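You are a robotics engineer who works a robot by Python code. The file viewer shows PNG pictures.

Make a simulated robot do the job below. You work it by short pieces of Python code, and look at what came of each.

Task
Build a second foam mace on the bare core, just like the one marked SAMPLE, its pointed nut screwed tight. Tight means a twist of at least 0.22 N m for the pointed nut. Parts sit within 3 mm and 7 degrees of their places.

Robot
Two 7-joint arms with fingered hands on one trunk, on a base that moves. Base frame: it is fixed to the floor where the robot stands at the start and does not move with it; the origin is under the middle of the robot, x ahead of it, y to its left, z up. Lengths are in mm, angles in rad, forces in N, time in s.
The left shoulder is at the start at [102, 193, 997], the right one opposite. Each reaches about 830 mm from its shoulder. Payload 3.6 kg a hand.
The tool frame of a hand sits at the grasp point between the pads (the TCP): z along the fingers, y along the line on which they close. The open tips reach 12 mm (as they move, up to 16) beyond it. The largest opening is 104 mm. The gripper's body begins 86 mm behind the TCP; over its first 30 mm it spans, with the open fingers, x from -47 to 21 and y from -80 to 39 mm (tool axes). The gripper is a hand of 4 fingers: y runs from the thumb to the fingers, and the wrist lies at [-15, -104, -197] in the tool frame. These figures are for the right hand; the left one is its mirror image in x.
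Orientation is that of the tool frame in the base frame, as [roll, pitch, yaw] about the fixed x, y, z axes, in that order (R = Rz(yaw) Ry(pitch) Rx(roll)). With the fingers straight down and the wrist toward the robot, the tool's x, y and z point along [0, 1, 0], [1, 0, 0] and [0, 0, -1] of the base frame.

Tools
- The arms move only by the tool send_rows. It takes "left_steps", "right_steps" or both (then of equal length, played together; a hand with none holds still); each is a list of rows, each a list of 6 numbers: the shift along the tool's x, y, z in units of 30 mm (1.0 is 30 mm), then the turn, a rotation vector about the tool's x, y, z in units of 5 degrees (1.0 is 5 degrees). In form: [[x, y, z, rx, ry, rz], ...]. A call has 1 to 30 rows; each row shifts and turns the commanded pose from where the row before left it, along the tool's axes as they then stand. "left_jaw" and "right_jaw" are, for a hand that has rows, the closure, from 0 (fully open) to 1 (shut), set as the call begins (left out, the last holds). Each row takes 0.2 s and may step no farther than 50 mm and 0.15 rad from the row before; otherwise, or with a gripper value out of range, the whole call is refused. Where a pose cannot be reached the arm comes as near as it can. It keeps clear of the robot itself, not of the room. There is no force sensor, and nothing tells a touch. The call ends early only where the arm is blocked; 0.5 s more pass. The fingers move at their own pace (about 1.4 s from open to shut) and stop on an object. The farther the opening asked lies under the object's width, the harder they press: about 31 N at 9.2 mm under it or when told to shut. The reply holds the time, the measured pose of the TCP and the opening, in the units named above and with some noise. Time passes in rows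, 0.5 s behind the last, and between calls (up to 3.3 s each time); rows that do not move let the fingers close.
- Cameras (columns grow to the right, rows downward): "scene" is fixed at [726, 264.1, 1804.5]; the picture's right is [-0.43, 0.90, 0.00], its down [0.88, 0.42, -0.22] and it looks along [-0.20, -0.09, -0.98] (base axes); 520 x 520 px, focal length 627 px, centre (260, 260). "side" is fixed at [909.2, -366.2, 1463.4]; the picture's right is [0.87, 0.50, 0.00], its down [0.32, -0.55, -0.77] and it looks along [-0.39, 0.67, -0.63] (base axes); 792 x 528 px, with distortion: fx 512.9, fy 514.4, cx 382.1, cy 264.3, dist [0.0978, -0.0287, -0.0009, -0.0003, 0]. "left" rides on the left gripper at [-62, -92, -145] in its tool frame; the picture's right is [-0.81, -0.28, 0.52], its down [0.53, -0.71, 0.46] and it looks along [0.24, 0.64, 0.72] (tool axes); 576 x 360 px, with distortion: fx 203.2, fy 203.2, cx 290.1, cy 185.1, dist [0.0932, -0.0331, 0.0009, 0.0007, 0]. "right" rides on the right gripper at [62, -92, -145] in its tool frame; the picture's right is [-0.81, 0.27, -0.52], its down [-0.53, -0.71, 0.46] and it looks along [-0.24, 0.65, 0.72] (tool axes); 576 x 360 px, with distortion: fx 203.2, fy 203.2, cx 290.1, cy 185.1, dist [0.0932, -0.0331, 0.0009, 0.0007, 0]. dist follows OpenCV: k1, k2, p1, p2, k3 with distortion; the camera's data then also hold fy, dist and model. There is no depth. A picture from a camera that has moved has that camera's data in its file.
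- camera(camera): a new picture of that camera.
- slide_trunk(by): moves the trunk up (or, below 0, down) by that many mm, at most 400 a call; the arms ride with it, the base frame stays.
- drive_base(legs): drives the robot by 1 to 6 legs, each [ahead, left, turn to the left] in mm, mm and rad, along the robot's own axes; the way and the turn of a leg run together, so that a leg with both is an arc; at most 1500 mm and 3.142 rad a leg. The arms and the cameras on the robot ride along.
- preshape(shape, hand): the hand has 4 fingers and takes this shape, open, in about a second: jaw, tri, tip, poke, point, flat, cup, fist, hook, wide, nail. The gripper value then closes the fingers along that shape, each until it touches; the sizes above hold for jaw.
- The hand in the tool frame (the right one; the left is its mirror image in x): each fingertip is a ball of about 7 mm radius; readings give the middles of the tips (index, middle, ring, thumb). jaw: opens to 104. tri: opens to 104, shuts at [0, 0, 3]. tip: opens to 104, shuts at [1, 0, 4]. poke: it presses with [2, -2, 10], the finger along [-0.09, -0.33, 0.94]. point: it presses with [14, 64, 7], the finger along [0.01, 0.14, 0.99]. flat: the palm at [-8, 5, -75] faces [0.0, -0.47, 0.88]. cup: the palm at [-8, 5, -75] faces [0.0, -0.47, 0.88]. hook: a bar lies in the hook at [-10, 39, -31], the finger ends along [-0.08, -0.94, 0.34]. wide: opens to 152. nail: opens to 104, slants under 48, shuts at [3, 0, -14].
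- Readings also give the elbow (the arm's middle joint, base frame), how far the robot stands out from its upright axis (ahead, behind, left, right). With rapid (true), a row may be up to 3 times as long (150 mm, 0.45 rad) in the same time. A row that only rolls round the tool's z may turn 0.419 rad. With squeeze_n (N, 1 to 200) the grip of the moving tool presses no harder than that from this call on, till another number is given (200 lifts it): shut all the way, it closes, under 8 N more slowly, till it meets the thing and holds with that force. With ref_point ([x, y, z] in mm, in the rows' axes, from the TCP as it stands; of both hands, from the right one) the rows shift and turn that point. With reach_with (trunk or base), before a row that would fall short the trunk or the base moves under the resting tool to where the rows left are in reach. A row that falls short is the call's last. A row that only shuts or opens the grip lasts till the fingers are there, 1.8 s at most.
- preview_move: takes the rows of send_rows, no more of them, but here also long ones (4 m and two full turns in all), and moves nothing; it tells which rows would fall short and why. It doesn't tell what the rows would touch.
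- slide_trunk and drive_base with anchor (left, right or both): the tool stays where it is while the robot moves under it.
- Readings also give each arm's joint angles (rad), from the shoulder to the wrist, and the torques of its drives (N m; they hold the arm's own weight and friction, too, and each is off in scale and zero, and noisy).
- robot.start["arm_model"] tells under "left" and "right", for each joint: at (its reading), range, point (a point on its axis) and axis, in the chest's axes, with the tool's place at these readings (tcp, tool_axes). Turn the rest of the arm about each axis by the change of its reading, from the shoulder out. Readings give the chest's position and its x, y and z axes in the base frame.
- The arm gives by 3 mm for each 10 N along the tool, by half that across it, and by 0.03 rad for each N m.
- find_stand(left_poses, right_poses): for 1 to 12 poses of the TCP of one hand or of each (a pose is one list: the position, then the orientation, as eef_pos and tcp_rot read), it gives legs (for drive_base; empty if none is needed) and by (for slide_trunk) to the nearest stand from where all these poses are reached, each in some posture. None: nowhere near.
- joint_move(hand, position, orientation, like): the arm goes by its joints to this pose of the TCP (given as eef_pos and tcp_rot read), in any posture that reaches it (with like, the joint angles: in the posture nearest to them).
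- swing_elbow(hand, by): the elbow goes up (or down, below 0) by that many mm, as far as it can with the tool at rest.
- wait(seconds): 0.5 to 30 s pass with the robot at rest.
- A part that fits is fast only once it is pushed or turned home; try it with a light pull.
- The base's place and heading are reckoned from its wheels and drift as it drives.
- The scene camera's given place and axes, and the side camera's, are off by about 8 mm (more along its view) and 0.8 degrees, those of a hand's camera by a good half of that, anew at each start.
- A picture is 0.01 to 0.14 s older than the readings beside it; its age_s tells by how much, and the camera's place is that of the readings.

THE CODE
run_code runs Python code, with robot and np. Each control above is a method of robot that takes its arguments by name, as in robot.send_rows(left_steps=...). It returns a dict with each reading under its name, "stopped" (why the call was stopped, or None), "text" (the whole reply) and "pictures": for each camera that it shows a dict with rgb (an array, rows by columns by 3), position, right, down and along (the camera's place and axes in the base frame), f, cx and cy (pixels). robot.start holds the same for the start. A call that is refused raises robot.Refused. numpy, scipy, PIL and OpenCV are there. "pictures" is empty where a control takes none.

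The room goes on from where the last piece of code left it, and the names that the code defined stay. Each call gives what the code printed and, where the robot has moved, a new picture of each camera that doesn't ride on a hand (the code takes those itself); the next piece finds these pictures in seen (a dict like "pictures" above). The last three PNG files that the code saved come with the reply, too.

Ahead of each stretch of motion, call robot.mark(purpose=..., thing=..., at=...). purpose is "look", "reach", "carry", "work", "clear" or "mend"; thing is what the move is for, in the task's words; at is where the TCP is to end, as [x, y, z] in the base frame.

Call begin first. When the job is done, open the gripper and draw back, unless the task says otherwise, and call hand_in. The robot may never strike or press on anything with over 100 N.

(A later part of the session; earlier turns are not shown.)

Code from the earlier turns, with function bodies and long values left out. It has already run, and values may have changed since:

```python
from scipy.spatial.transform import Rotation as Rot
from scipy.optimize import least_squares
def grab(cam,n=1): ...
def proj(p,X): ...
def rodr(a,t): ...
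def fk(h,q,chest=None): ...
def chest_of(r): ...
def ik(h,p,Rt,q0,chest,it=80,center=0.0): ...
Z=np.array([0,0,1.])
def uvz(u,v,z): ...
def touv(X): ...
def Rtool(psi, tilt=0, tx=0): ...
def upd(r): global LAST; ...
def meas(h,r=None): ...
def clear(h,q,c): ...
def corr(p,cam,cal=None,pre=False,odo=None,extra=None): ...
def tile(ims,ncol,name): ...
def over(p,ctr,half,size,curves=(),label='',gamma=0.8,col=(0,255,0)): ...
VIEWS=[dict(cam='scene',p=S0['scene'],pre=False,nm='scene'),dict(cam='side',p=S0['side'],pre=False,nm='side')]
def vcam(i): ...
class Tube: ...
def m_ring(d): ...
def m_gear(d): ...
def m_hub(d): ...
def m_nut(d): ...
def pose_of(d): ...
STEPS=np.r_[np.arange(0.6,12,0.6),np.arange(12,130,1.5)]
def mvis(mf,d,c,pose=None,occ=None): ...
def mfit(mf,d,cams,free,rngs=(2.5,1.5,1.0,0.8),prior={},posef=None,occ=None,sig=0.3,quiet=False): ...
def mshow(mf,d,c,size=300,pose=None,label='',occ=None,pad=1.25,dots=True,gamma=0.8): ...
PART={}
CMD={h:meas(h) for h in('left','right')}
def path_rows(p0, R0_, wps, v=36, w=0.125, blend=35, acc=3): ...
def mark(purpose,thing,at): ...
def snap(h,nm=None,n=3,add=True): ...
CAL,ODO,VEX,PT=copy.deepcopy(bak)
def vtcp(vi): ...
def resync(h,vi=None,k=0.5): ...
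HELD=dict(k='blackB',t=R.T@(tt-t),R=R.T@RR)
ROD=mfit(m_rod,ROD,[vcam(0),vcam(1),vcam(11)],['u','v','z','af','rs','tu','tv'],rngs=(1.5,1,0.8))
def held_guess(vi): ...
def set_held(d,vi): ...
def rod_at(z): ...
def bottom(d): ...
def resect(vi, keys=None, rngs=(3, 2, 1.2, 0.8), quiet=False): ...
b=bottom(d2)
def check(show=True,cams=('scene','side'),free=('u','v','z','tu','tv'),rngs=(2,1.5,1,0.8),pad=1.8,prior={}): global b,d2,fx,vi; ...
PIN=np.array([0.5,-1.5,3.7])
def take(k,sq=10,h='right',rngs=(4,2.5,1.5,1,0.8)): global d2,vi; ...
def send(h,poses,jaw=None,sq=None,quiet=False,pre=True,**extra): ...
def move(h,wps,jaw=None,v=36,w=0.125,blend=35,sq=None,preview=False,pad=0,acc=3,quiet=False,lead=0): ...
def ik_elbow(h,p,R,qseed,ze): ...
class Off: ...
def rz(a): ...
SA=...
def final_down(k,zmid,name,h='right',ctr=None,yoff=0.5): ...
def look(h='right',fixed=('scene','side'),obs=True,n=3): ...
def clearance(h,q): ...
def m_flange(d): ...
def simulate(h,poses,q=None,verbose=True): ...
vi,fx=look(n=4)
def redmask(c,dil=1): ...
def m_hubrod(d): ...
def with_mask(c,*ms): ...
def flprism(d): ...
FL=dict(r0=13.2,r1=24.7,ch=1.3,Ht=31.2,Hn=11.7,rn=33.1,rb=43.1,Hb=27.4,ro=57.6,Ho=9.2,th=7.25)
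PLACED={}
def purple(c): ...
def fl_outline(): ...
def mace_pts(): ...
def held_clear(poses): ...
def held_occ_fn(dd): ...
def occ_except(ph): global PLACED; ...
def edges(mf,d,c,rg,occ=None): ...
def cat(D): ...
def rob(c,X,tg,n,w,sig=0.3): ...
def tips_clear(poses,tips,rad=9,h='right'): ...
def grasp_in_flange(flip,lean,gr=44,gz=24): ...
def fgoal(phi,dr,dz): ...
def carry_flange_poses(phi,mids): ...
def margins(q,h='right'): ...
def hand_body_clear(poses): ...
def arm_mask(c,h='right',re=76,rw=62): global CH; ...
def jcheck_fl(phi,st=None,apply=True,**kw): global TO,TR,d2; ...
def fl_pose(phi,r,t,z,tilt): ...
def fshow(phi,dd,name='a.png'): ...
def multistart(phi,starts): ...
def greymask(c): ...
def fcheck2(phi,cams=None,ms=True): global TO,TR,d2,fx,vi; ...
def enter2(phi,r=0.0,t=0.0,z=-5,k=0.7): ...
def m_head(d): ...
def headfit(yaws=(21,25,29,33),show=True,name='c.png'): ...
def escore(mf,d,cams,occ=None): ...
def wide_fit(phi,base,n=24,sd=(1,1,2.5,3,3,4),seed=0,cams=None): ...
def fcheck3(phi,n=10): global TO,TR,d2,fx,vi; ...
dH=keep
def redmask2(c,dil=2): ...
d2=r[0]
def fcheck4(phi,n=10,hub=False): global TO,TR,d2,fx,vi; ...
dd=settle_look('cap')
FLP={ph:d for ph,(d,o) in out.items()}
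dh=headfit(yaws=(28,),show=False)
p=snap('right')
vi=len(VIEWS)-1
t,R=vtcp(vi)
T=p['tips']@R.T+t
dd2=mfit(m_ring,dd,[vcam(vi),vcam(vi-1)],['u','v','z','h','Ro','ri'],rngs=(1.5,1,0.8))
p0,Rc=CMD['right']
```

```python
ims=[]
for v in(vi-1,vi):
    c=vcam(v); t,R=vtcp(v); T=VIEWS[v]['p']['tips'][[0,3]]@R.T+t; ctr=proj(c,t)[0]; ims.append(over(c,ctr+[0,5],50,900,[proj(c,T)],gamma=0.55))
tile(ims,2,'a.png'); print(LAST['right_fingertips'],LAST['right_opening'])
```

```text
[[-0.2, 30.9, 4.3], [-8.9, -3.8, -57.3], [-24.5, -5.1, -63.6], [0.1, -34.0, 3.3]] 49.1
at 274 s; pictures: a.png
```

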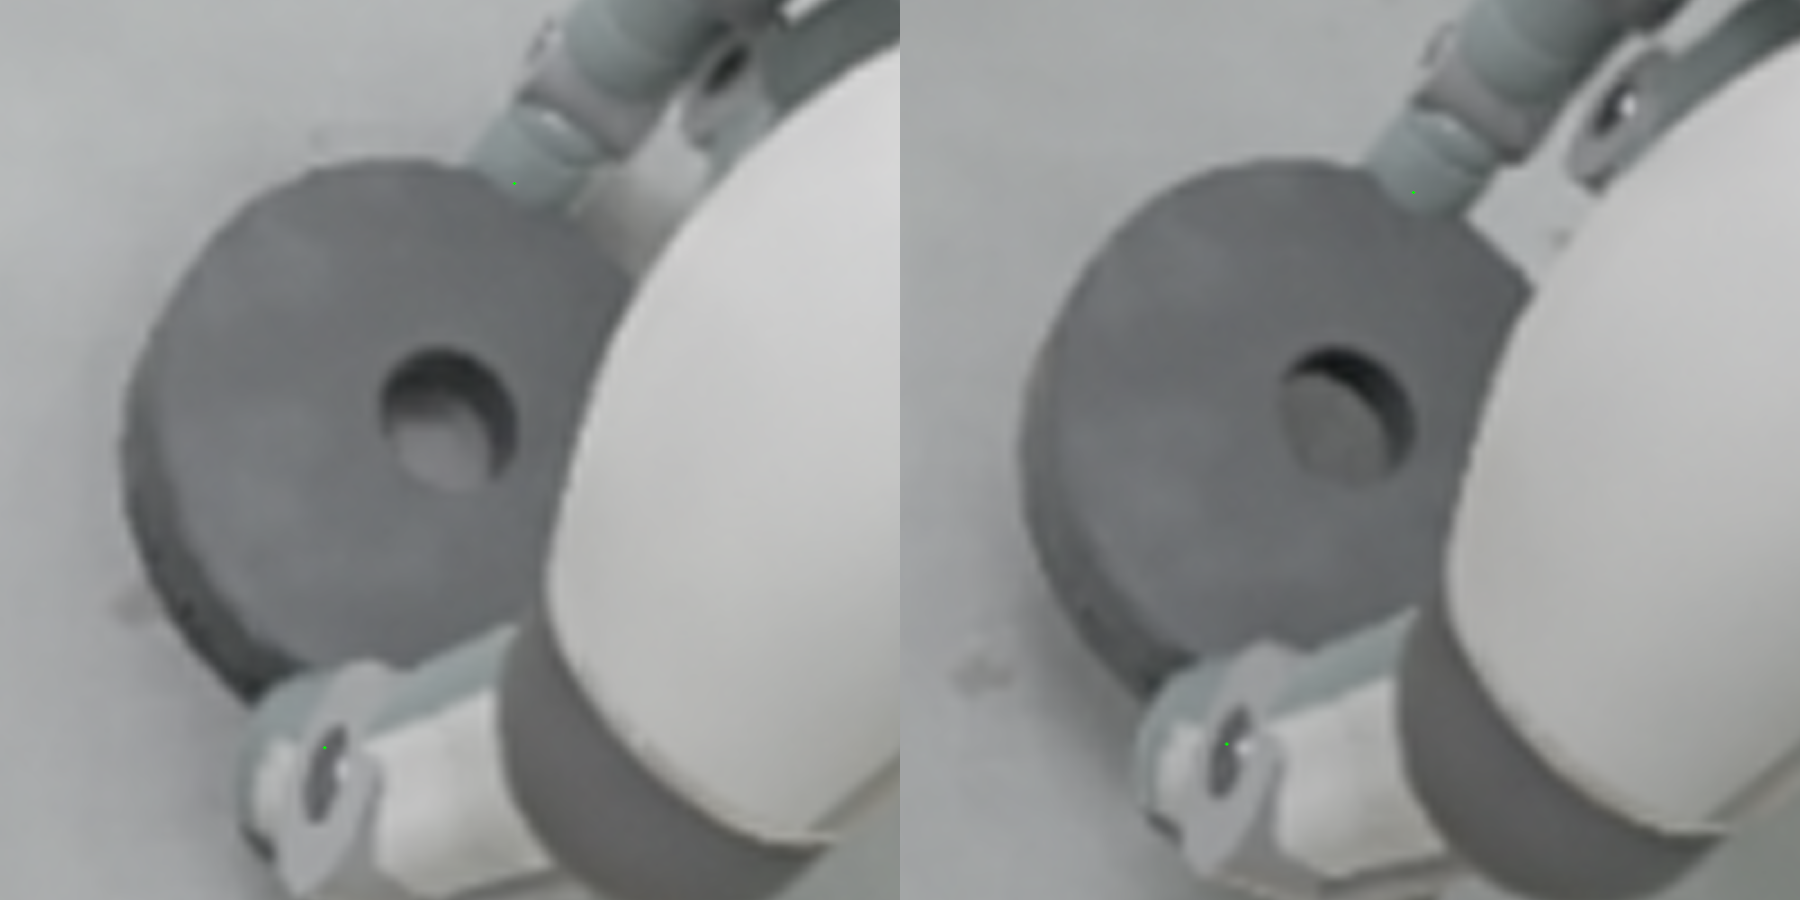

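```python
CH=chest_of(LAST); p0,Rc=CMD['right']; mf,d=PART['cap']
tt,RR=pose_of(d2); lev=Rot.align_vectors([Z],[RR[:,2]])[0].as_matrix()
R=rz(58-75)@lev@Rc
ROD.update(u=614.5,v=111.05)
bt=HELD['t']-HELD['R'][:,2]*d['h']; goal=pose_of(ROD)[0]+Z*5-R@bt
poses=path_rows(p0,Rc,[(p0+Z*50,Rc),(goal+uvz(-10,-115,10),R),(goal,R)],blend=60); simulate('right',poses); print(tips_clear(poses,[[0,35,4.6],[0,-35,2.7],[30,0,8],[-30,0,8]]))
mark('carry','cap',goal-Z*42); send('right',poses,jaw=1.0,sq=8)
def check2(cams=('scene','side'),free=('u','v','z','tu','tv'),rngs=(2.5,1.5,1,0.8),pad=1.8,prior={},h='right',hubfit=False):
    global vi,fx,d2,b,dh
    vi,fx=look(h,fixed=cams,n=4); VEX[vi]=np.zeros(6); mf,d=held_guess(vi); pr=mf(d); t,R=pose_of(d)
    def occ(Xw,c):
        X=(Xw-t)@R; cam=(c['position']-t)@R; v=cam-X; v/=np.linalg.norm(v,axis=1,keepdims=True); Q=X[:,None]+v[:,None]*STEPS[None,:,None]
        return np.any([p.inside(Q).any(1) for p in pr],0)
    v=VIEWS[vi]; x=np.zeros(6)
    for rg in(3,2,1.2,0.8):
        c=corr(v['p'],v['cam'],extra=x); st=cat([edges(m_hubrod,dH,with_mask(c,redmask(c,2)),rg,occ=occ)]+[edges(m_flange,dd,c,rg,occ=lambda X,c,ph=ph:occ_except(ph)(X,c)|occ(X,c)) for ph,dd in FLP.items()])
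        x=least_squares(lambda y:np.r_[0.6*rob(corr(v['p'],v['cam'],extra=y),*st),y/np.array([1.2,1.2,1.2,1,1,1])],x,max_nfev=10).x
    VEX[vi]=x; print('resect',x.round(2),len(st[0]))
    mf,d=held_guess(vi); print('guess',{k:round(d[k],2) for k in('u','v','z','tu','tv','yaw')})
    cs=[vcam(vi)]+[fx[c] for c in cams]
    d2=mfit(mf,d,cs,list(free),rngs=rngs,prior=prior); set_held(d2,vi); resync(h,vi,1.0)
    b=bottom(d2); print('bottom',touv(b),'off',touv(b-rod_at(b[2])))
    ims=[]
    for c in cs:
        x_=mvis(mf,d2,c); y_=[mvis(m_flange,dd,c,occ=lambda X,c,ph=ph:occ_except(ph)(X,c)|occ(X,c)) for ph,dd in FLP.items()]; ctr=proj(c,b-Z*8)[0]
        ims.append(over(c,ctr,62*c['f']/np.linalg.norm(c['position']-b),640,[x_[2][x_[4]],np.vstack([y[2][y[4]] for y in y_])],gamma=0.6,col=[(0,255,0),(255,255,0)]))
    tile(ims,3,'a.png')
check2()
```

```text
end q [ 2.12  0.56 -1.31  2.    1.56 -1.17  0.62] elbow [ 567. -282. 1225.] min margin 0.27 err 0.0 torso 293 clear [-16. 120.  17.]
[277. 260. 230. 198. 166. 134. 104.  78.  60.  49.  50.  47.  30.  11.  16.  14.]
{"right joints allow a turn about the tool's z of": [3.142, -2.967]}
right t=277.9 uvz [ 617.4  114.1 1110.9] err [ 1.4  2.3 -0.4] [0.02 0.06 0.12] open 48.5 tips [-0.2, 30.9, 4.3] [-1.3, -33.4, 2.6] 
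   q [ 2.16  0.55 -1.34  1.98  1.58 -1.15  0.61] elbow [ 565. -280. 1229.] chest z 1196.9
resect [-1.2   1.13  1.02  0.76 -0.95 -0.5 ] 353
guess {'u': 614.24, 'v': 112.89, 'z': 1110.68, 'tu': 0.08, 'tv': 0.2, 'yaw': -17.0}
u=614.17(0.06) v=112.03(0.09) z=1111.20(0.12) tu=-0.34(0.29) tv=-1.02(0.39) n [57, 25, 66] cost 0.55
in hand [ 0.68 -2.19 -1.14] was [ 0.97 -1.43 -0.55]
bottom [ 614.399  111.953 1098.1  ] off [-0.102  0.912  0.   ]
at 278 s; pictures: scene, side, a.png
```

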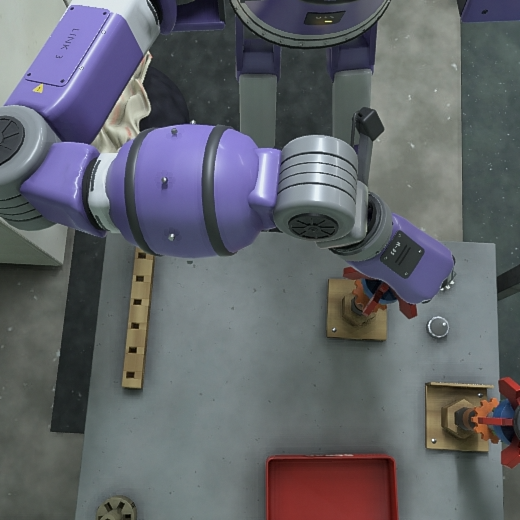

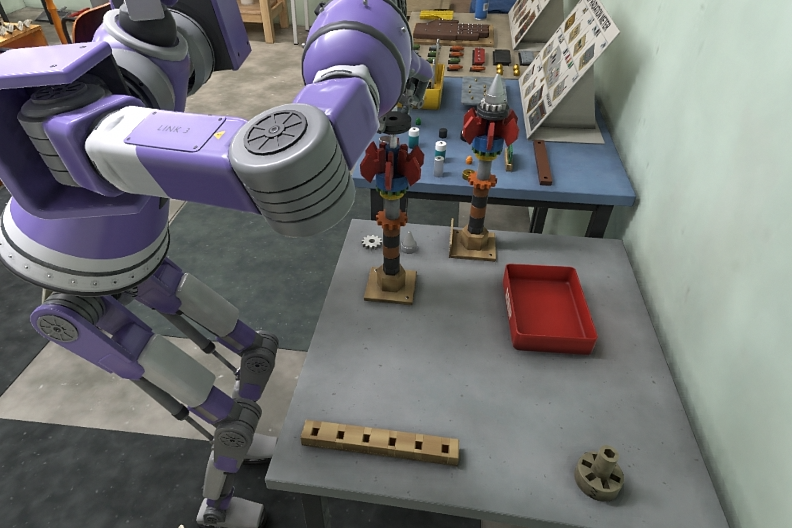

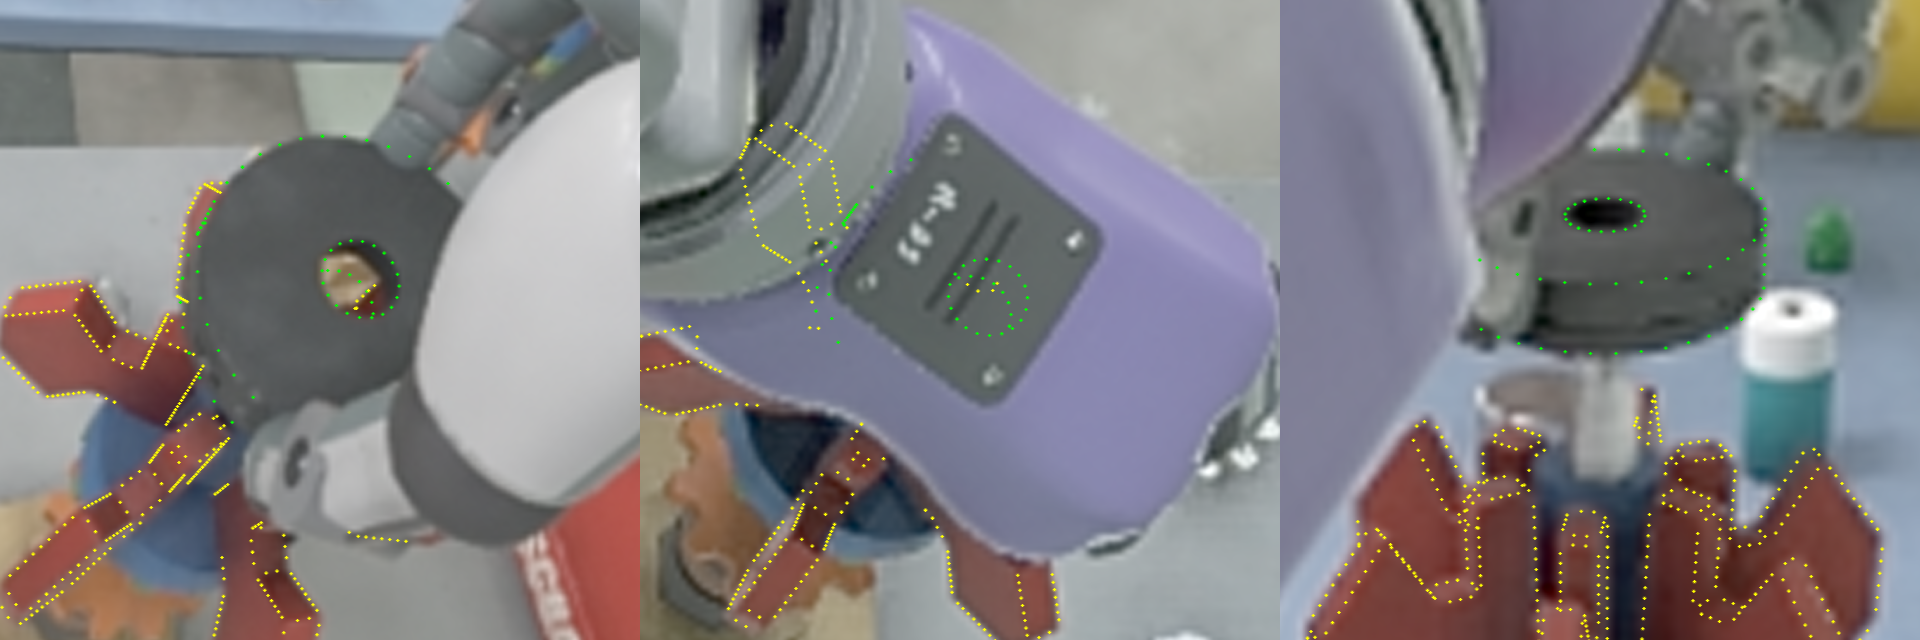

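```python
def held_goal(zb,off=(0,0),level=1.0,h='right',dyaw=0):
    # tool pose that puts the held part's bottom centre on the rod at height zb
    Rc=CMD[h][1]; ax=Rc@HELD['R'][:,2]; rv=Rot.align_vectors([Z],[ax])[0].as_rotvec()*level; R=rz(dyaw)@Rot.from_rotvec(rv).as_matrix()@Rc
    bt=HELD['t']-HELD['R'][:,2]*PART[HELD['k']][1]['h']; return rod_at(zb)+uvz(off[0],off[1],0)-R@bt,R
move('right',[held_goal(1094,level=0.7),held_goal(1063.5,level=0.7)],v=9,blend=3,acc=2)
check2(cams=('side',))
```

```text
{"right joints allow a turn about the tool's z of": [3.142, -3.142]}
right t=279.3 uvz [ 618.7  112.2 1077. ] err [ 2.7 -0.6  1.6] [ 0.16 -0.25 -0.12] open 48.5 tips [-0.2, 30.9, 4.3] [-1.3, -33.4, 2.6] 
   q [ 2.09  0.58 -1.39  2.02  1.51 -1.09  0.62] elbow [ 565. -288. 1215.] chest z 1200.4
resect [-0.62  1.1   1.08  0.52 -0.14 -0.61] 294
guess {'u': 614.67, 'v': 110.82, 'z': 1075.85, 'tu': 0.09, 'tv': -0.52, 'yaw': -17.1}
u=614.92(0.08) v=110.69(0.15) z=1075.93(0.18) tu=0.43(0.33) tv=3.53(0.43) n [54, 63] cost 0.63
in hand [ 0.42 -2.17 -1.27] was [ 0.68 -2.19 -1.14]
bottom [ 614.109  110.786 1062.855] off [-0.385 -0.325  0.   ]
at 279 s; pictures: scene, side, a.png
```

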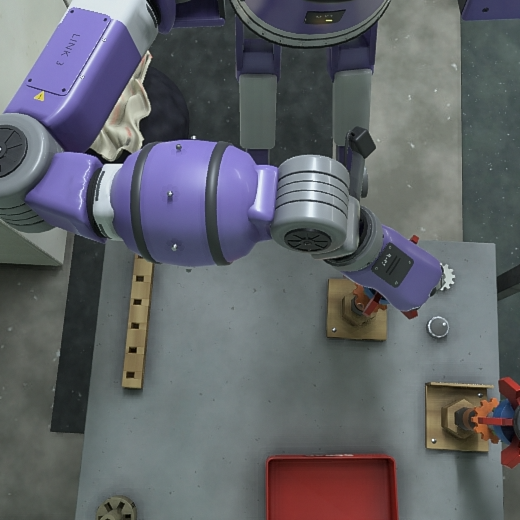

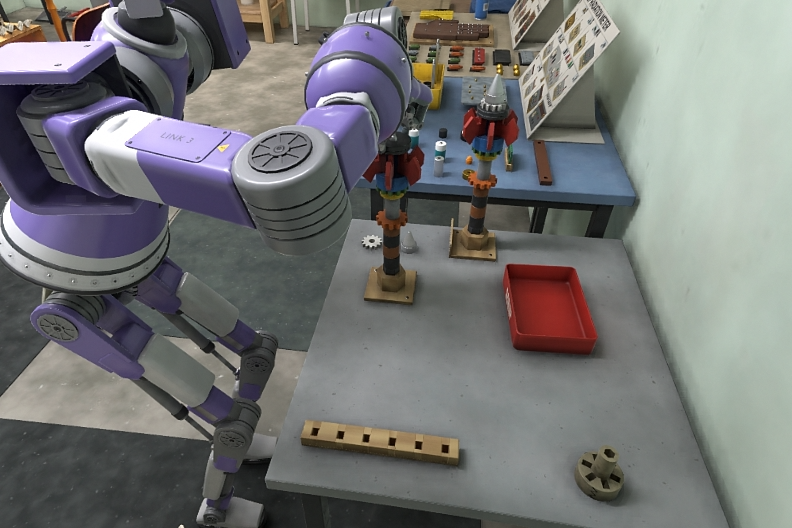

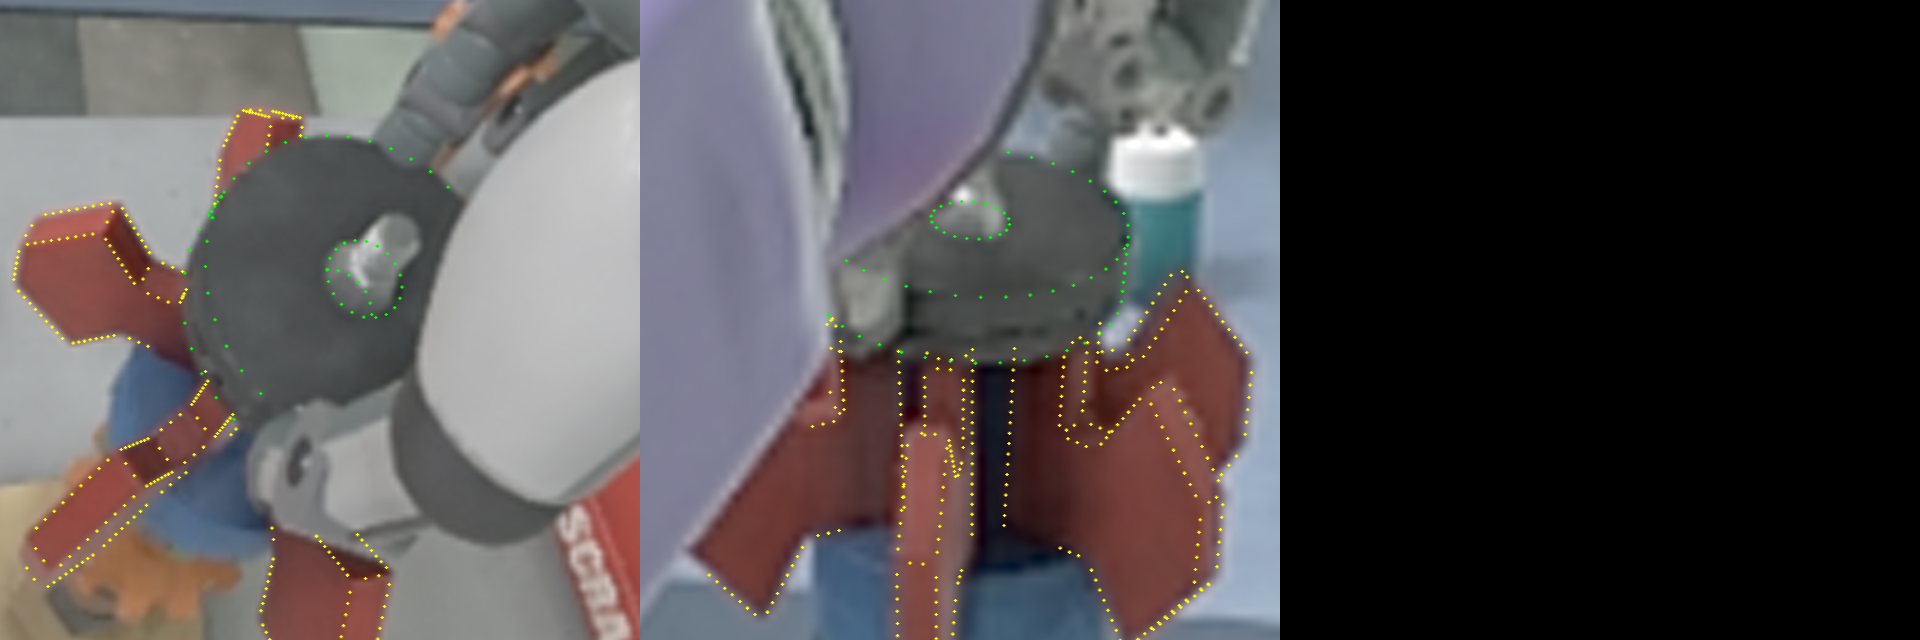

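```python
move('right',[held_goal(1062,level=0.5),held_goal(1056.0,level=0.6)],v=2.5,w=0.03,blend=1,acc=1)
check2(cams=('side',))
```

```text
{"right joints allow a turn about the tool's z of": [3.142, -3.142]}
right t=280.3 uvz [ 617.3  112.7 1070.5] err [ 1.2 -0.1  2.7] [-0.24  0.48  0.13] open 48.5 tips [-0.2, 30.9, 4.3] [-1.3, -33.4, 2.6] 
   q [ 2.09  0.58 -1.4   2.04  1.46 -1.08  0.64] elbow [ 566. -288. 1212.] chest z 1200.5
resect [ 0.29  0.62 -0.82  0.54  0.08 -0.52] 285
guess {'u': 613.6, 'v': 110.44, 'z': 1072.18, 'tu': 0.01, 'tv': 1.69, 'yaw': -17.05}
u=614.20(0.09) v=111.02(0.15) z=1071.07(0.17) tu=1.51(0.33) tv=2.78(0.46) n [50, 64] cost 0.57
in hand [ 0.05 -1.39 -0.19] was [ 0.42 -2.17 -1.27]
bottom [ 613.56   111.366 1057.99 ] off [-0.933  0.245  0.   ]
at 280 s; pictures: scene, side, a.png
```

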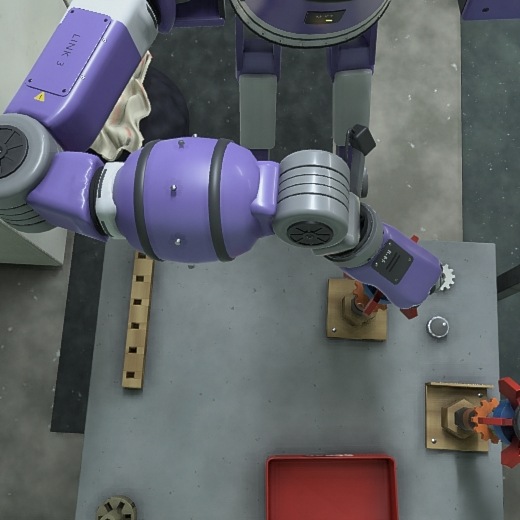

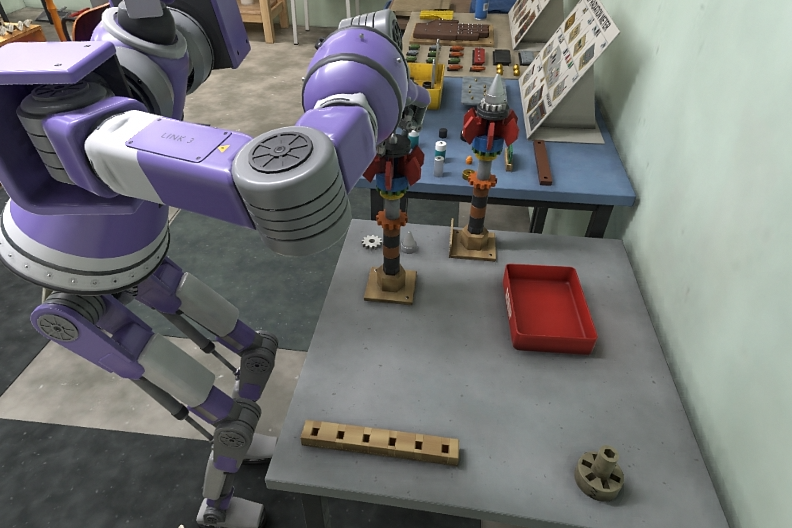

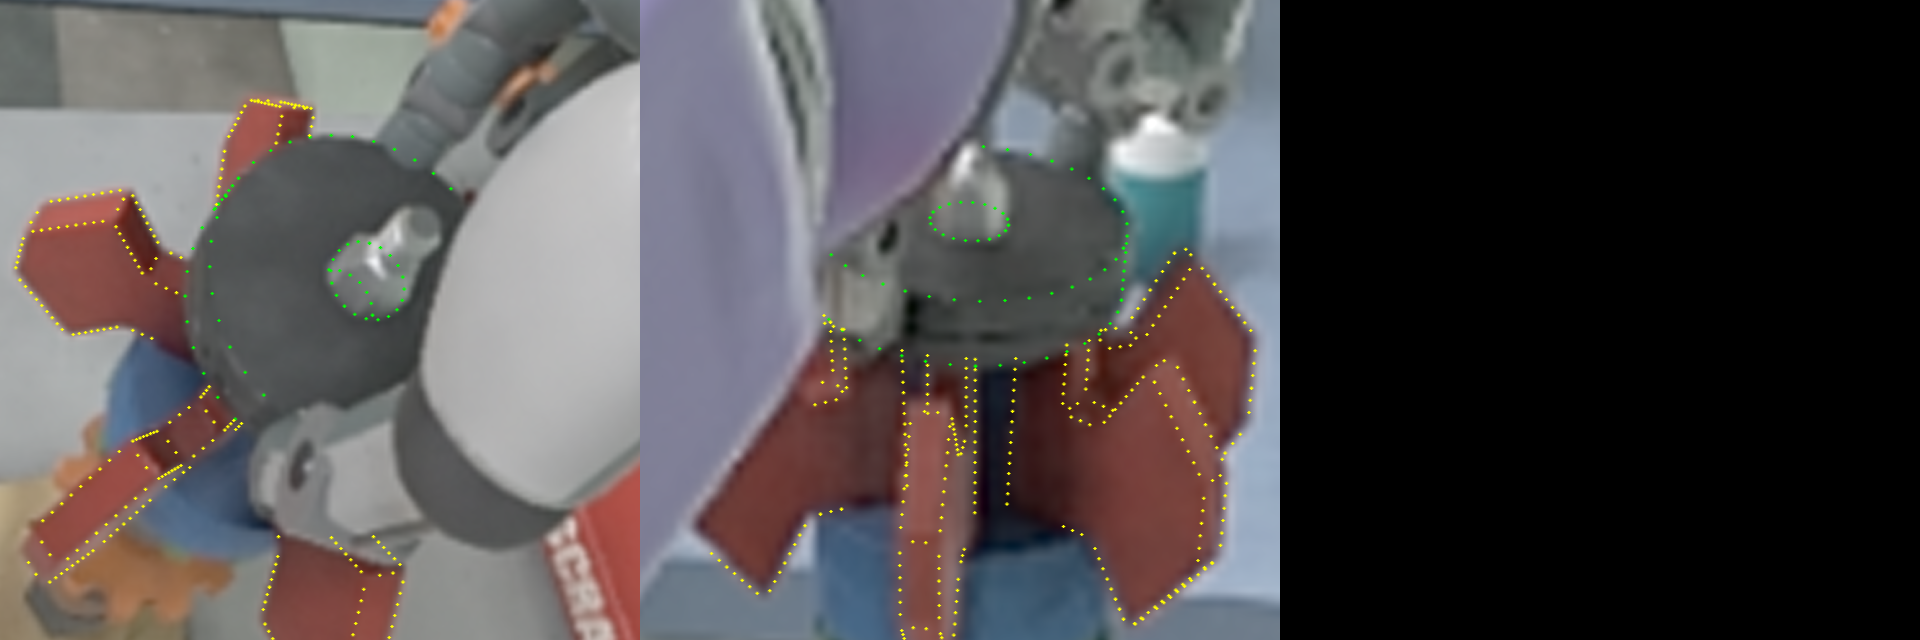

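```python
fx={c:corr(grab(c,8),c) for c in('scene','side')}
for c in fx.values(): c['mask']=purple(c)
ds=dict(dH,u=SA['u'],v=SA['v'],z=1063.5,yaw=29.5,tu=0,tv=0)
def m_head0(d):
    o=list(m_hub(d)[0:1])
    for ph in PLACED:
        Rl=rodr([0,1,0],np.radians(d['lean'])); Rz_=rz(ph-30); o.append(Off(flprism(FL),np.array([0,0,-d['hs']])+Rz_@np.array([d['dr'],0,d['dz']]),Rz_@Rl))
    o.append(Tube(d['zc']-d['hc'],d['zc'],29.5,7.3))
    return o
def m_head1(d): return m_head0(d)+[Off(p,[0,0,d['zw']],rz(d['yw'])) for p in m_gear(PART['white'][1])]+[Off(p,[0,0,d['zn']+PART['nuttip'][1]['h']]) for p in m_nut(PART['nuttip'][1])]
ds.update(lean=0.5,dr=0.0,dz=0,zc=7.5,hc=13.1,zw=18,yw=0,zn=18.2)
ds=mfit(m_head1,ds,list(fx.values()),['u','v','z','yaw','lean','dr','dz','zc','hc','zw','yw','zn'],rngs=(2,1.3,0.8))
dm=dict(ds,u=614.5,v=111.1,z=1062.2,yaw=27.9,zc=8.5)
dm=mfit(m_head0,dm,[fx['side']],['u','z','yaw','lean','dr','dz','zc'],rngs=(2,1.3,0.8),prior=dict(z=0.3))
ims=[]
for mf,d in((m_head0,dm),(m_head1,ds)):
    c=fx['side']; x=mvis(mf,d,c); ctr=proj(c,pose_of(d)[0]-Z*8)[0]; ims.append(over(c,ctr,70*c['f']/np.linalg.norm(c['position']-pose_of(d)[0]),950,[x[2][x[4]]],gamma=0.55))
tile(ims,2,'a.png')
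```

```text
u=787.32(0.04) v=272.64(0.08) z=1064.14(0.42) yaw=29.26(0.06) lean=-0.13(0.18) dr=0.18(0.07) dz=0.51(0.44) zc=7.04(0.45) hc=12.44(0.27) zw=18.16(0.45) yw=-1.04(0.65) zn=18.74(0.43) n [227, 589] cost 0.63
u=614.40(0.06) z=1062.20(0.30) yaw=27.71(0.11) lean=2.28(0.23) dr=0.32(0.09) dz=1.73(0.35) zc=8.65(0.33) n [404] cost 0.57
at 280 s; pictures: a.png
```

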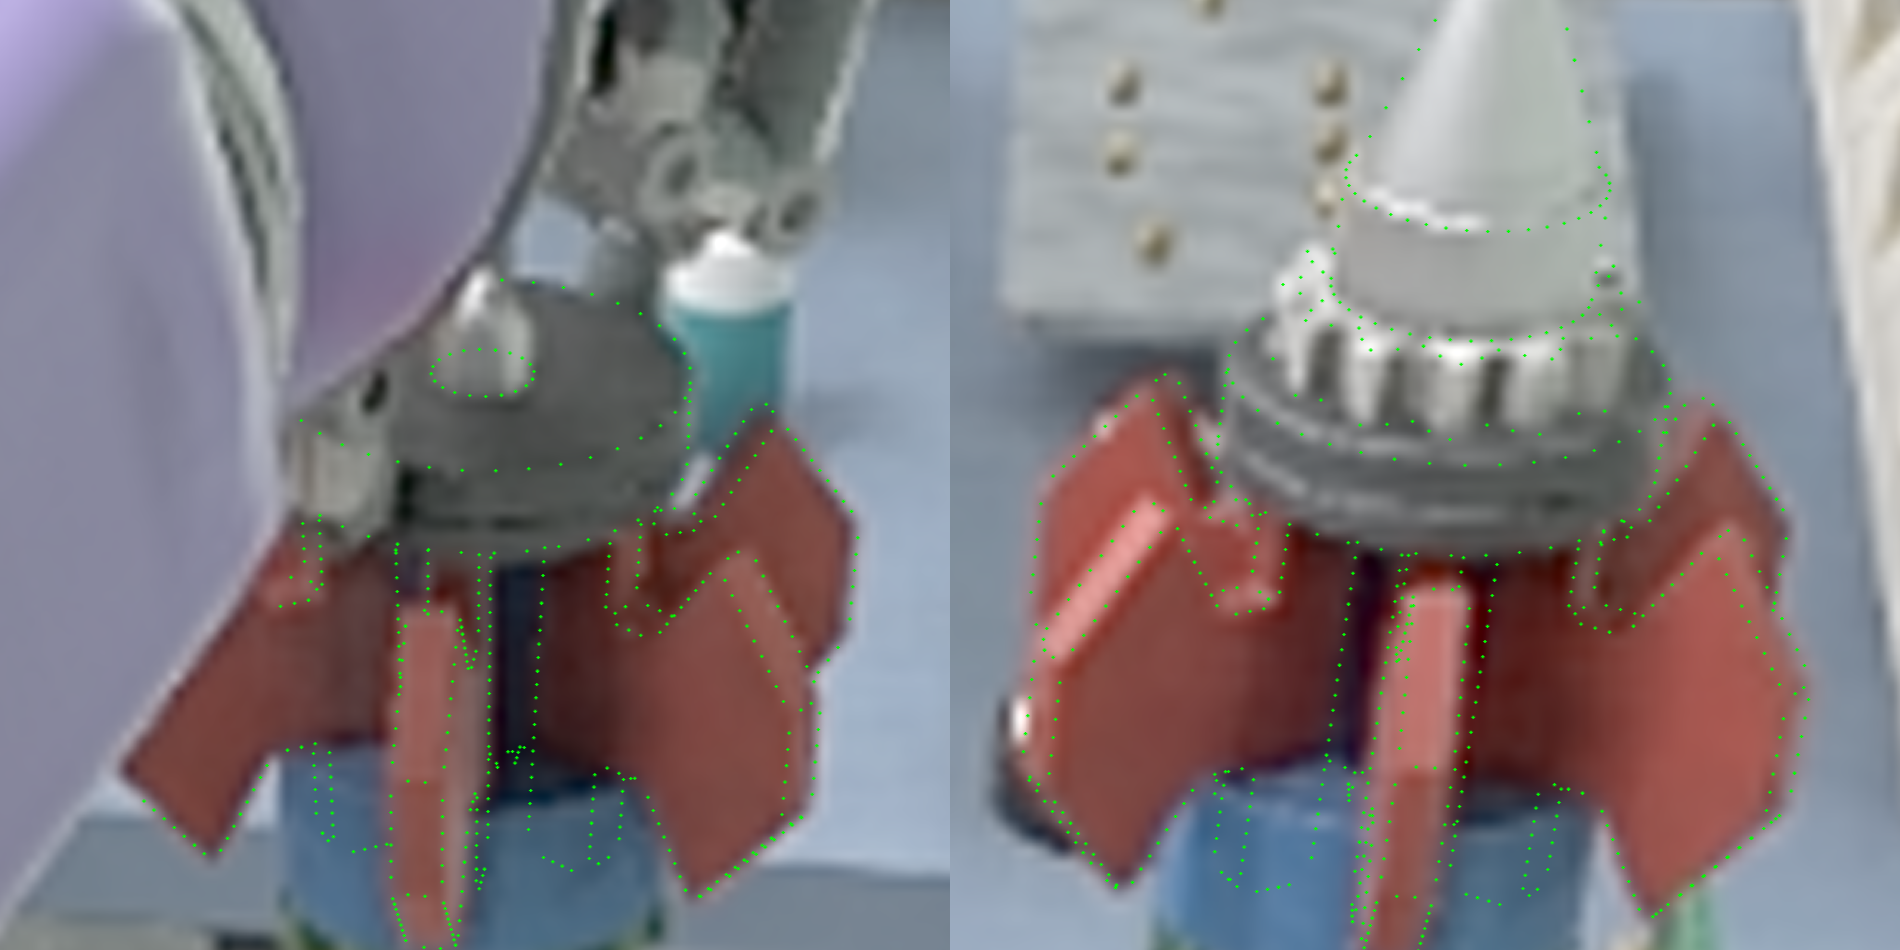

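```python
g=held_goal(1055.5,level=0.6); mark('work','cap',g[0]); move('right',[g],v=1.3,w=0.02,acc=1)
check2(cams=('side',))
```

```text
{"right joints allow a turn about the tool's z of": [3.142, -3.142]}
right t=281.1 uvz [ 618.6  114.2 1069.2] err [3.1 2.  0.8] [ 0.06 -0.22 -0.04] open 44.1 tips [0.4, 28.3, 3.8] [-0.5, -30.8, 2.8] 
   q [ 2.09  0.57 -1.41  2.05  1.42 -1.09  0.66] elbow [ 566. -286. 1213.] chest z 1200.5
resect [-1.02  0.61 -1.16  0.51  0.15  0.29] 291
guess {'u': 614.97, 'v': 111.23, 'z': 1068.9, 'tu': 0.71, 'tv': 0.94, 'yaw': -17.07}
u=614.76(0.11) v=111.21(0.17) z=1070.74(0.19) tu=0.33(0.40) tv=1.03(0.48) n [52, 63] cost 0.77
in hand [ 0.45 -1.46 -1.99] was [ 0.05 -1.39 -0.19]
bottom [ 614.521  111.289 1057.646] off [0.028 0.168 0.   ]
at 281 s; pictures: scene, side, a.png
```

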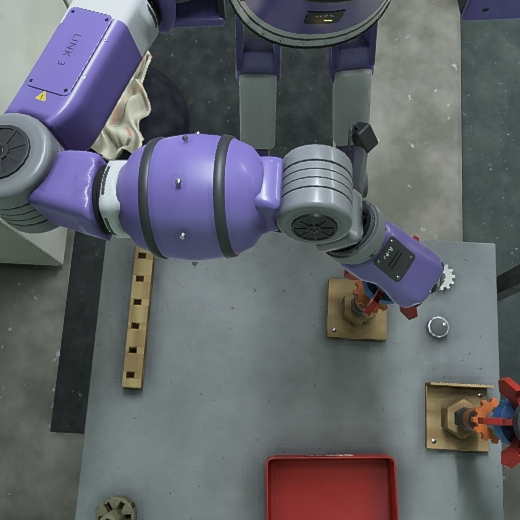

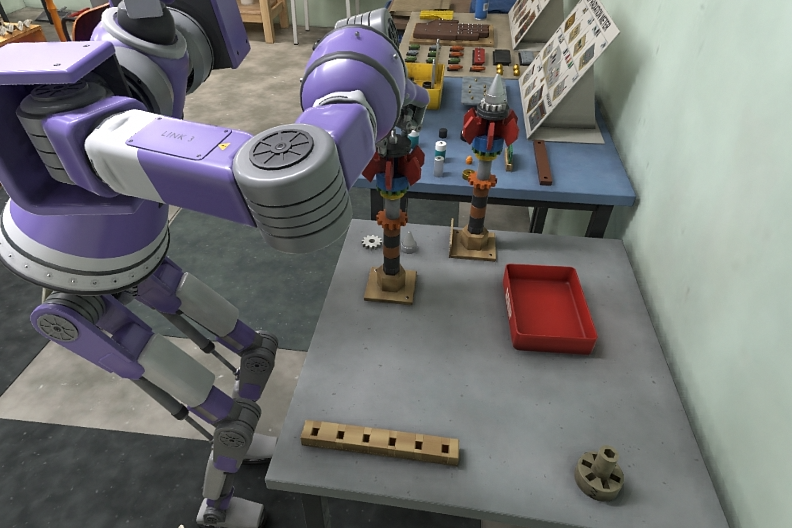

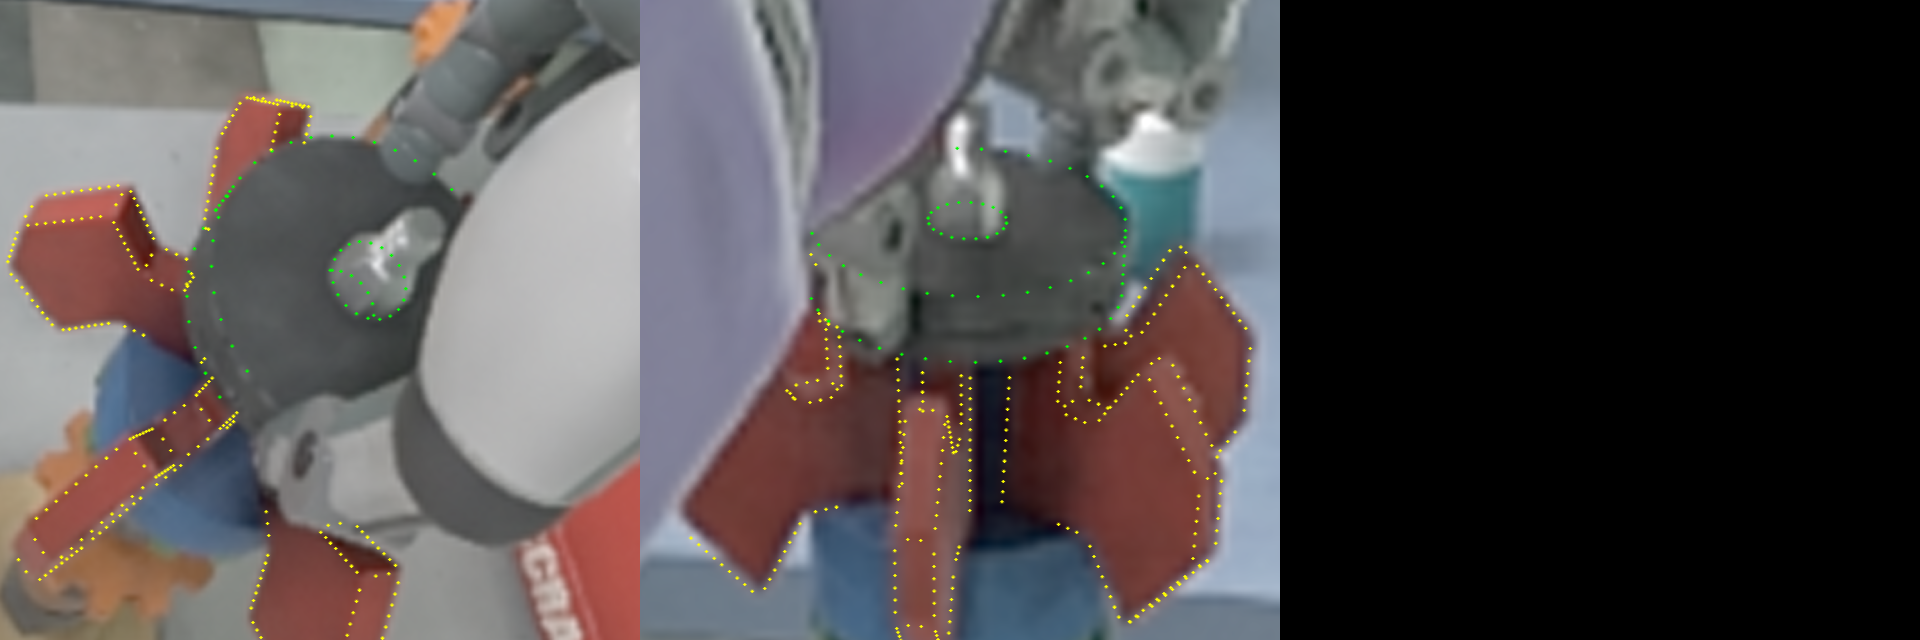

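```python
CH=chest_of(LAST)
def sweep(h,psi0,seed,ze,rng,z=1097,dzc=0):
    P=uvz(614.5,111.1,z); q0,e=ik_elbow(h,P,Rtool(psi0),seed,ze); print(h,'start',psi0,q0.round(2),'e %.1f'%e)
    for sgn in(-1,1):
        q=q0.copy()
        for k in range(1,rng//5+1):
            psi=psi0+sgn*5*k; q,e,a=ik(h,P,Rtool(psi),q,CH,it=12)
            if k%4==0: print('   ',psi,q.round(2),'m %.2f'%margins(q,h),'e %.1f'%e,'torso %.0f'%clear(h,q,CH),'elbow',touv(fk(h,q,CH)[2][3]).round(0),clearance(h,q).round(0))
            if e>3: break
sweep('right',60,LAST['right_joint angles'],1230,160)
sweep('left',-90,[1.8,0.95,-0.93,2.08,1.94,-1.44,-0.42],1200,160)
print(LAST['chest position'],LAST['trunk travel left (down, up)'])
```

```text
right start 60 [ 2.14  0.52 -1.34  2.06  1.42 -1.24  0.63] e 0.0
    40 [ 2.2   0.46 -1.39  2.12  1.27 -1.39  1.09] m 0.39 e 0.0 torso 236 elbow [ 574. -252. 1248.] [-30. 125. 324.]
    20 [ 2.26  0.36 -1.43  2.12  1.23 -1.59  1.48] m 0.40 e 0.0 torso 216 elbow [ 577. -221. 1266.] [-30. 129. 324.]
    0 [ 2.3   0.24 -1.47  2.05  1.26 -1.79  1.83] m 0.22 e 0.0 torso 212 elbow [ 579. -185. 1278.] [-30. 134. 324.]
    -20 [ 2.32  0.12 -1.49  1.93  1.35 -1.96  2.14] m 0.04 e 0.0 torso 221 elbow [ 578. -149. 1283.] [-30. 139. 324.]
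    -40 [ 2.43  0.03 -1.61  1.78  1.56 -1.98  2.43] m 0.03 e 0.0 torso 233 elbow [ 564. -119. 1313.] [-30. 143. 324.]
    -60 [ 2.51 -0.06 -1.72  1.6   1.78 -1.98  2.68] m 0.03 e 0.0 torso 239 elbow [ 550.  -93. 1332.] [-30. 128. 324.]
    -80 [ 2.57 -0.14 -1.84  1.43  2.   -1.98  2.88] m 0.03 e 0.0 torso 240 elbow [ 538.  -71. 1341.] [-30. 107. 324.]
    -100 [ 2.72 -0.26 -2.13  1.26  2.39 -1.87  2.97] m 0.03 e 0.0 torso 211 elbow [ 506.  -40. 1369.] [-30.  99. 324.]
    80 [ 2.08  0.52 -1.29  1.95  1.64 -1.2   0.14] m 0.57 e 0.0 torso 303 elbow [ 572. -270. 1214.] [-30. 120. 324.]
    100 [ 2.02  0.46 -1.24  1.79  1.85 -1.28 -0.32] m 0.72 e 0.0 torso 336 elbow [ 578. -254. 1200.] [-30. 120. 324.]
    120 [ 2.    0.37 -1.2   1.62  2.   -1.45 -0.72] m 0.56 e 0.0 torso 357 elbow [ 585. -226. 1193.] [-30. 122. 324.]
    140 [ 2.    0.26 -1.19  1.44  2.09 -1.65 -1.06] m 0.35 e 0.0 torso 362 elbow [ 591. -191. 1193.] [-30. 117. 324.]
    160 [ 2.01  0.13 -1.19  1.28  2.12 -1.87 -1.37] m 0.14 e 0.0 torso 354 elbow [ 592. -153. 1198.] [-30. 112. 324.]
    180 [ 2.13  0.04 -1.38  1.14  2.24 -1.98 -1.74] m 0.03 e 0.0 torso 332 elbow [ 587. -124. 1230.] [-30. 109. 324.]
    200 [ 2.37 -0.06 -1.78  1.06  2.47 -1.98 -2.23] m 0.03 e 0.0 torso 289 elbow [ 568.  -93. 1290.] [-30. 109. 324.]
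    220 [ 2.54 -0.18 -2.05  1.06  2.57 -1.98 -2.68] m 0.03 e 0.0 torso 248 elbow [ 542.  -60. 1327.] [-30. 111. 324.]
left start -90 [ 2.02  0.78 -1.23  1.91  1.99 -1.32 -0.49] e 0.0
    -110 [ 2.    0.68 -1.2   1.76  2.11 -1.5  -0.85] m 0.51 e 0.0 torso 378 elbow [ 494.  416. 1195.] [-30. 104. 324.]
    -130 [ 2.    0.56 -1.2   1.61  2.18 -1.7  -1.15] m 0.30 e 0.0 torso 385 elbow [ 515.  386. 1194.] [-30.  85. 324.]
    -150 [ 2.01  0.45 -1.2   1.49  2.21 -1.91 -1.42] m 0.10 e 0.0 torso 385 elbow [ 532.  354. 1196.] [-30.  78. 324.]
    -170 [ 2.16  0.38 -1.44  1.42  2.31 -1.98 -1.79] m 0.03 e 0.0 torso 375 elbow [ 538.  332. 1235.] [-30.  93. 324.]
    -190 [ 2.37  0.29 -1.76  1.39  2.41 -1.98 -2.22] m 0.03 e 0.0 torso 346 elbow [ 534.  304. 1290.] [-30. 105. 324.]
    -210 [ 2.51  0.2  -1.93  1.42  2.4  -1.98 -2.6 ] m 0.03 e 0.0 torso 318 elbow [ 526.  277. 1326.] [-30. 123. 324.]
    -230 [ 2.57  0.15 -1.96  1.51  2.29 -1.98 -2.9 ] m 0.03 e 0.0 torso 299 elbow [ 520.  264. 1343.] [-30. 143. 324.]
    -70 [ 2.07  0.86 -1.28  2.06  1.8  -1.2  -0.07] m 0.45 e 0.0 torso 337 elbow [ 456.  455. 1211.] [-30. 113. 324.]
    -50 [ 2.14  0.88 -1.33  2.19  1.57 -1.2   0.42] m 0.32 e 0.0 torso 301 elbow [ 450.  459. 1224.] [-30. 119. 324.]
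    -30 [ 2.21  0.84 -1.38  2.28  1.38 -1.32  0.9 ] m 0.23 e 0.0 torso 265 elbow [ 457.  450. 1238.] [-30. 121. 324.]
    -10 [ 2.27  0.74 -1.42  2.32  1.28 -1.53  1.34] m 0.20 e 0.0 torso 234 elbow [ 475.  428. 1255.] [-30. 120. 324.]
    10 [ 2.31  0.61 -1.46  2.29  1.29 -1.74  1.73] m 0.22 e 0.0 torso 215 elbow [ 496.  396. 1271.] [-30. 120. 324.]
    30 [ 2.34  0.48 -1.5   2.21  1.36 -1.93  2.08] m 0.08 e 0.0 torso 212 elbow [ 514.  361. 1282.] [-30. 122. 324.]
    50 [ 2.44  0.37 -1.62  2.08  1.54 -1.98  2.41] m 0.03 e 0.0 torso 228 elbow [ 518.  329. 1311.] [-30. 125. 324.]
    70 [ 2.52  0.28 -1.74  1.93  1.74 -1.98  2.68] m 0.03 e 0.0 torso 250 elbow [ 516.  301. 1334.] [-30. 130. 324.]
[216.3, 119.9, 1200.5] [-423.0, 113.0]
at 281 s; pictures: none, as the robot has not moved
```

```python
CH=chest_of(LAST); PINL=PIN*[-1,1,1]
print('left now',np.round(LAST['left_joint angles'],2),touv(meas('left')[0]).round(0),'shoulder',touv(fk('left',np.array(LAST['left_joint angles']),CH)[2][1]).round(0))
for k,nm in(('white',749.5),('nuttip',750.5)):
  for psi in(-12.8,-42.8,-72.8):
    Rg=Rtool(psi); g=PT[k].copy(); g[2]=nm; g=g-Rg@PINL
    for ze in(1000,1060,1120):
        q,e=ik_elbow('left',g,Rg,[1.2,1.2,-1.3,2.0,1.2,-0.7,-0.3],ze)
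        if e>2: continue
        print(k,psi,ze,q.round(2),'m %.2f'%margins(q,'left'),'torso %.0f'%clear('left',q,CH),'elbow',touv(fk('left',q,CH)[2][3]).round(0),clearance('left',q).round(0))
```

```text
left now [ 0.61  2.14  0.52  1.75  2.05 -1.44  0.43] [ 570.  389. 1320.] shoulder [ 249.  221. 1192.]
white -12.8 1000 [ 0.35  0.97 -0.56  2.19  0.32 -0.93  0.65] m 0.32 torso 397 elbow [ 233.  469. 1000.] [ 86. 118. -20.]
white -12.8 1060 [ 0.84  1.17 -1.17  2.19  0.2  -0.84  1.06] m 0.32 torso 402 elbow [ 292.  503. 1060.] [ 86. 118. -20.]
white -12.8 1120 [ 1.63  1.15 -2.09  2.19  0.04 -0.8   1.52] m 0.32 torso 402 elbow [ 360.  505. 1120.] [ 86. 118. -20.]
white -42.8 1000 [ 0.36  0.96 -0.42  2.06  0.93 -0.84 -0.25] m 0.45 torso 431 elbow [ 237.  469. 1000.] [ 78. 116. -20.]
white -42.8 1060 [ 0.73  1.18 -0.94  2.06  0.88 -0.6   0.03] m 0.45 torso 445 elbow [ 281.  504. 1060.] [ 78. 116. -20.]
white -42.8 1120 [ 1.52  1.23 -1.88  2.06  0.62 -0.39  0.51] m 0.45 torso 450 elbow [ 337.  514. 1120.] [ 78. 116. -20.]
white -72.8 1000 [ 0.56  0.94 -0.51  1.88  1.38 -1.04 -0.96] m 0.63 torso 454 elbow [ 276.  468. 1000.] [ 71. 112. -20.]
white -72.8 1060 [ 0.93  1.13 -1.05  1.88  1.54 -0.76 -0.92] m 0.63 torso 472 elbow [ 311.  499. 1060.] [ 71. 112. -20.]
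white -72.8 1120 [ 1.58  1.16 -1.86  1.88  1.76 -0.48 -0.96] m 0.63 torso 479 elbow [ 358.  506. 1120.] [ 71. 112. -20.]
nuttip -12.8 1000 [ 0.8   0.9  -0.86  1.95  0.46 -0.92  0.66] m 0.57 torso 439 elbow [ 319.  459. 1000.] [ 63.  32. -19.]
nuttip -12.8 1060 [ 1.23  1.02 -1.42  1.95  0.41 -0.8   1.01] m 0.56 torso 447 elbow [ 363.  482. 1060.] [ 63.  32. -19.]
nuttip -12.8 1120 [ 1.72  0.98 -2.04  1.95  0.29 -0.7   1.4 ] m 0.53 torso 450 elbow [ 412.  479. 1120.] [ 63.  32. -19.]
nuttip -42.8 1000 [ 0.8   0.89 -0.74  1.8   1.04 -0.83 -0.26] m 0.72 torso 458 elbow [ 323.  458. 1000.] [ 69.  31. -19.]
nuttip -42.8 1060 [ 1.19  1.03 -1.29  1.8   1.08 -0.59 -0.05] m 0.72 torso 474 elbow [ 358.  484. 1060.] [ 69.  31. -19.]
nuttip -42.8 1120 [ 1.69  1.02 -1.95  1.8   1.01 -0.35  0.26] m 0.62 torso 478 elbow [ 402.  485. 1120.] [ 69.  31. -19.]
nuttip -72.8 1000 [ 0.94  0.82 -0.77  1.58  1.46 -1.07 -1.02] m 0.94 torso 461 elbow [ 357.  445. 1000.] [ 61.  24. -19.]
nuttip -72.8 1060 [ 1.29  0.95 -1.31  1.58  1.72 -0.79 -1.02] m 0.94 torso 483 elbow [ 386.  470. 1060.] [ 61.  24. -19.]
nuttip -72.8 1120 [ 1.73  0.94 -1.94  1.58  2.09 -0.53 -1.17] m 0.63 torso 484 elbow [ 424.  471. 1120.] [ 61.  24. -19.]
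at 281 s; pictures: none, as the robot has not moved
```

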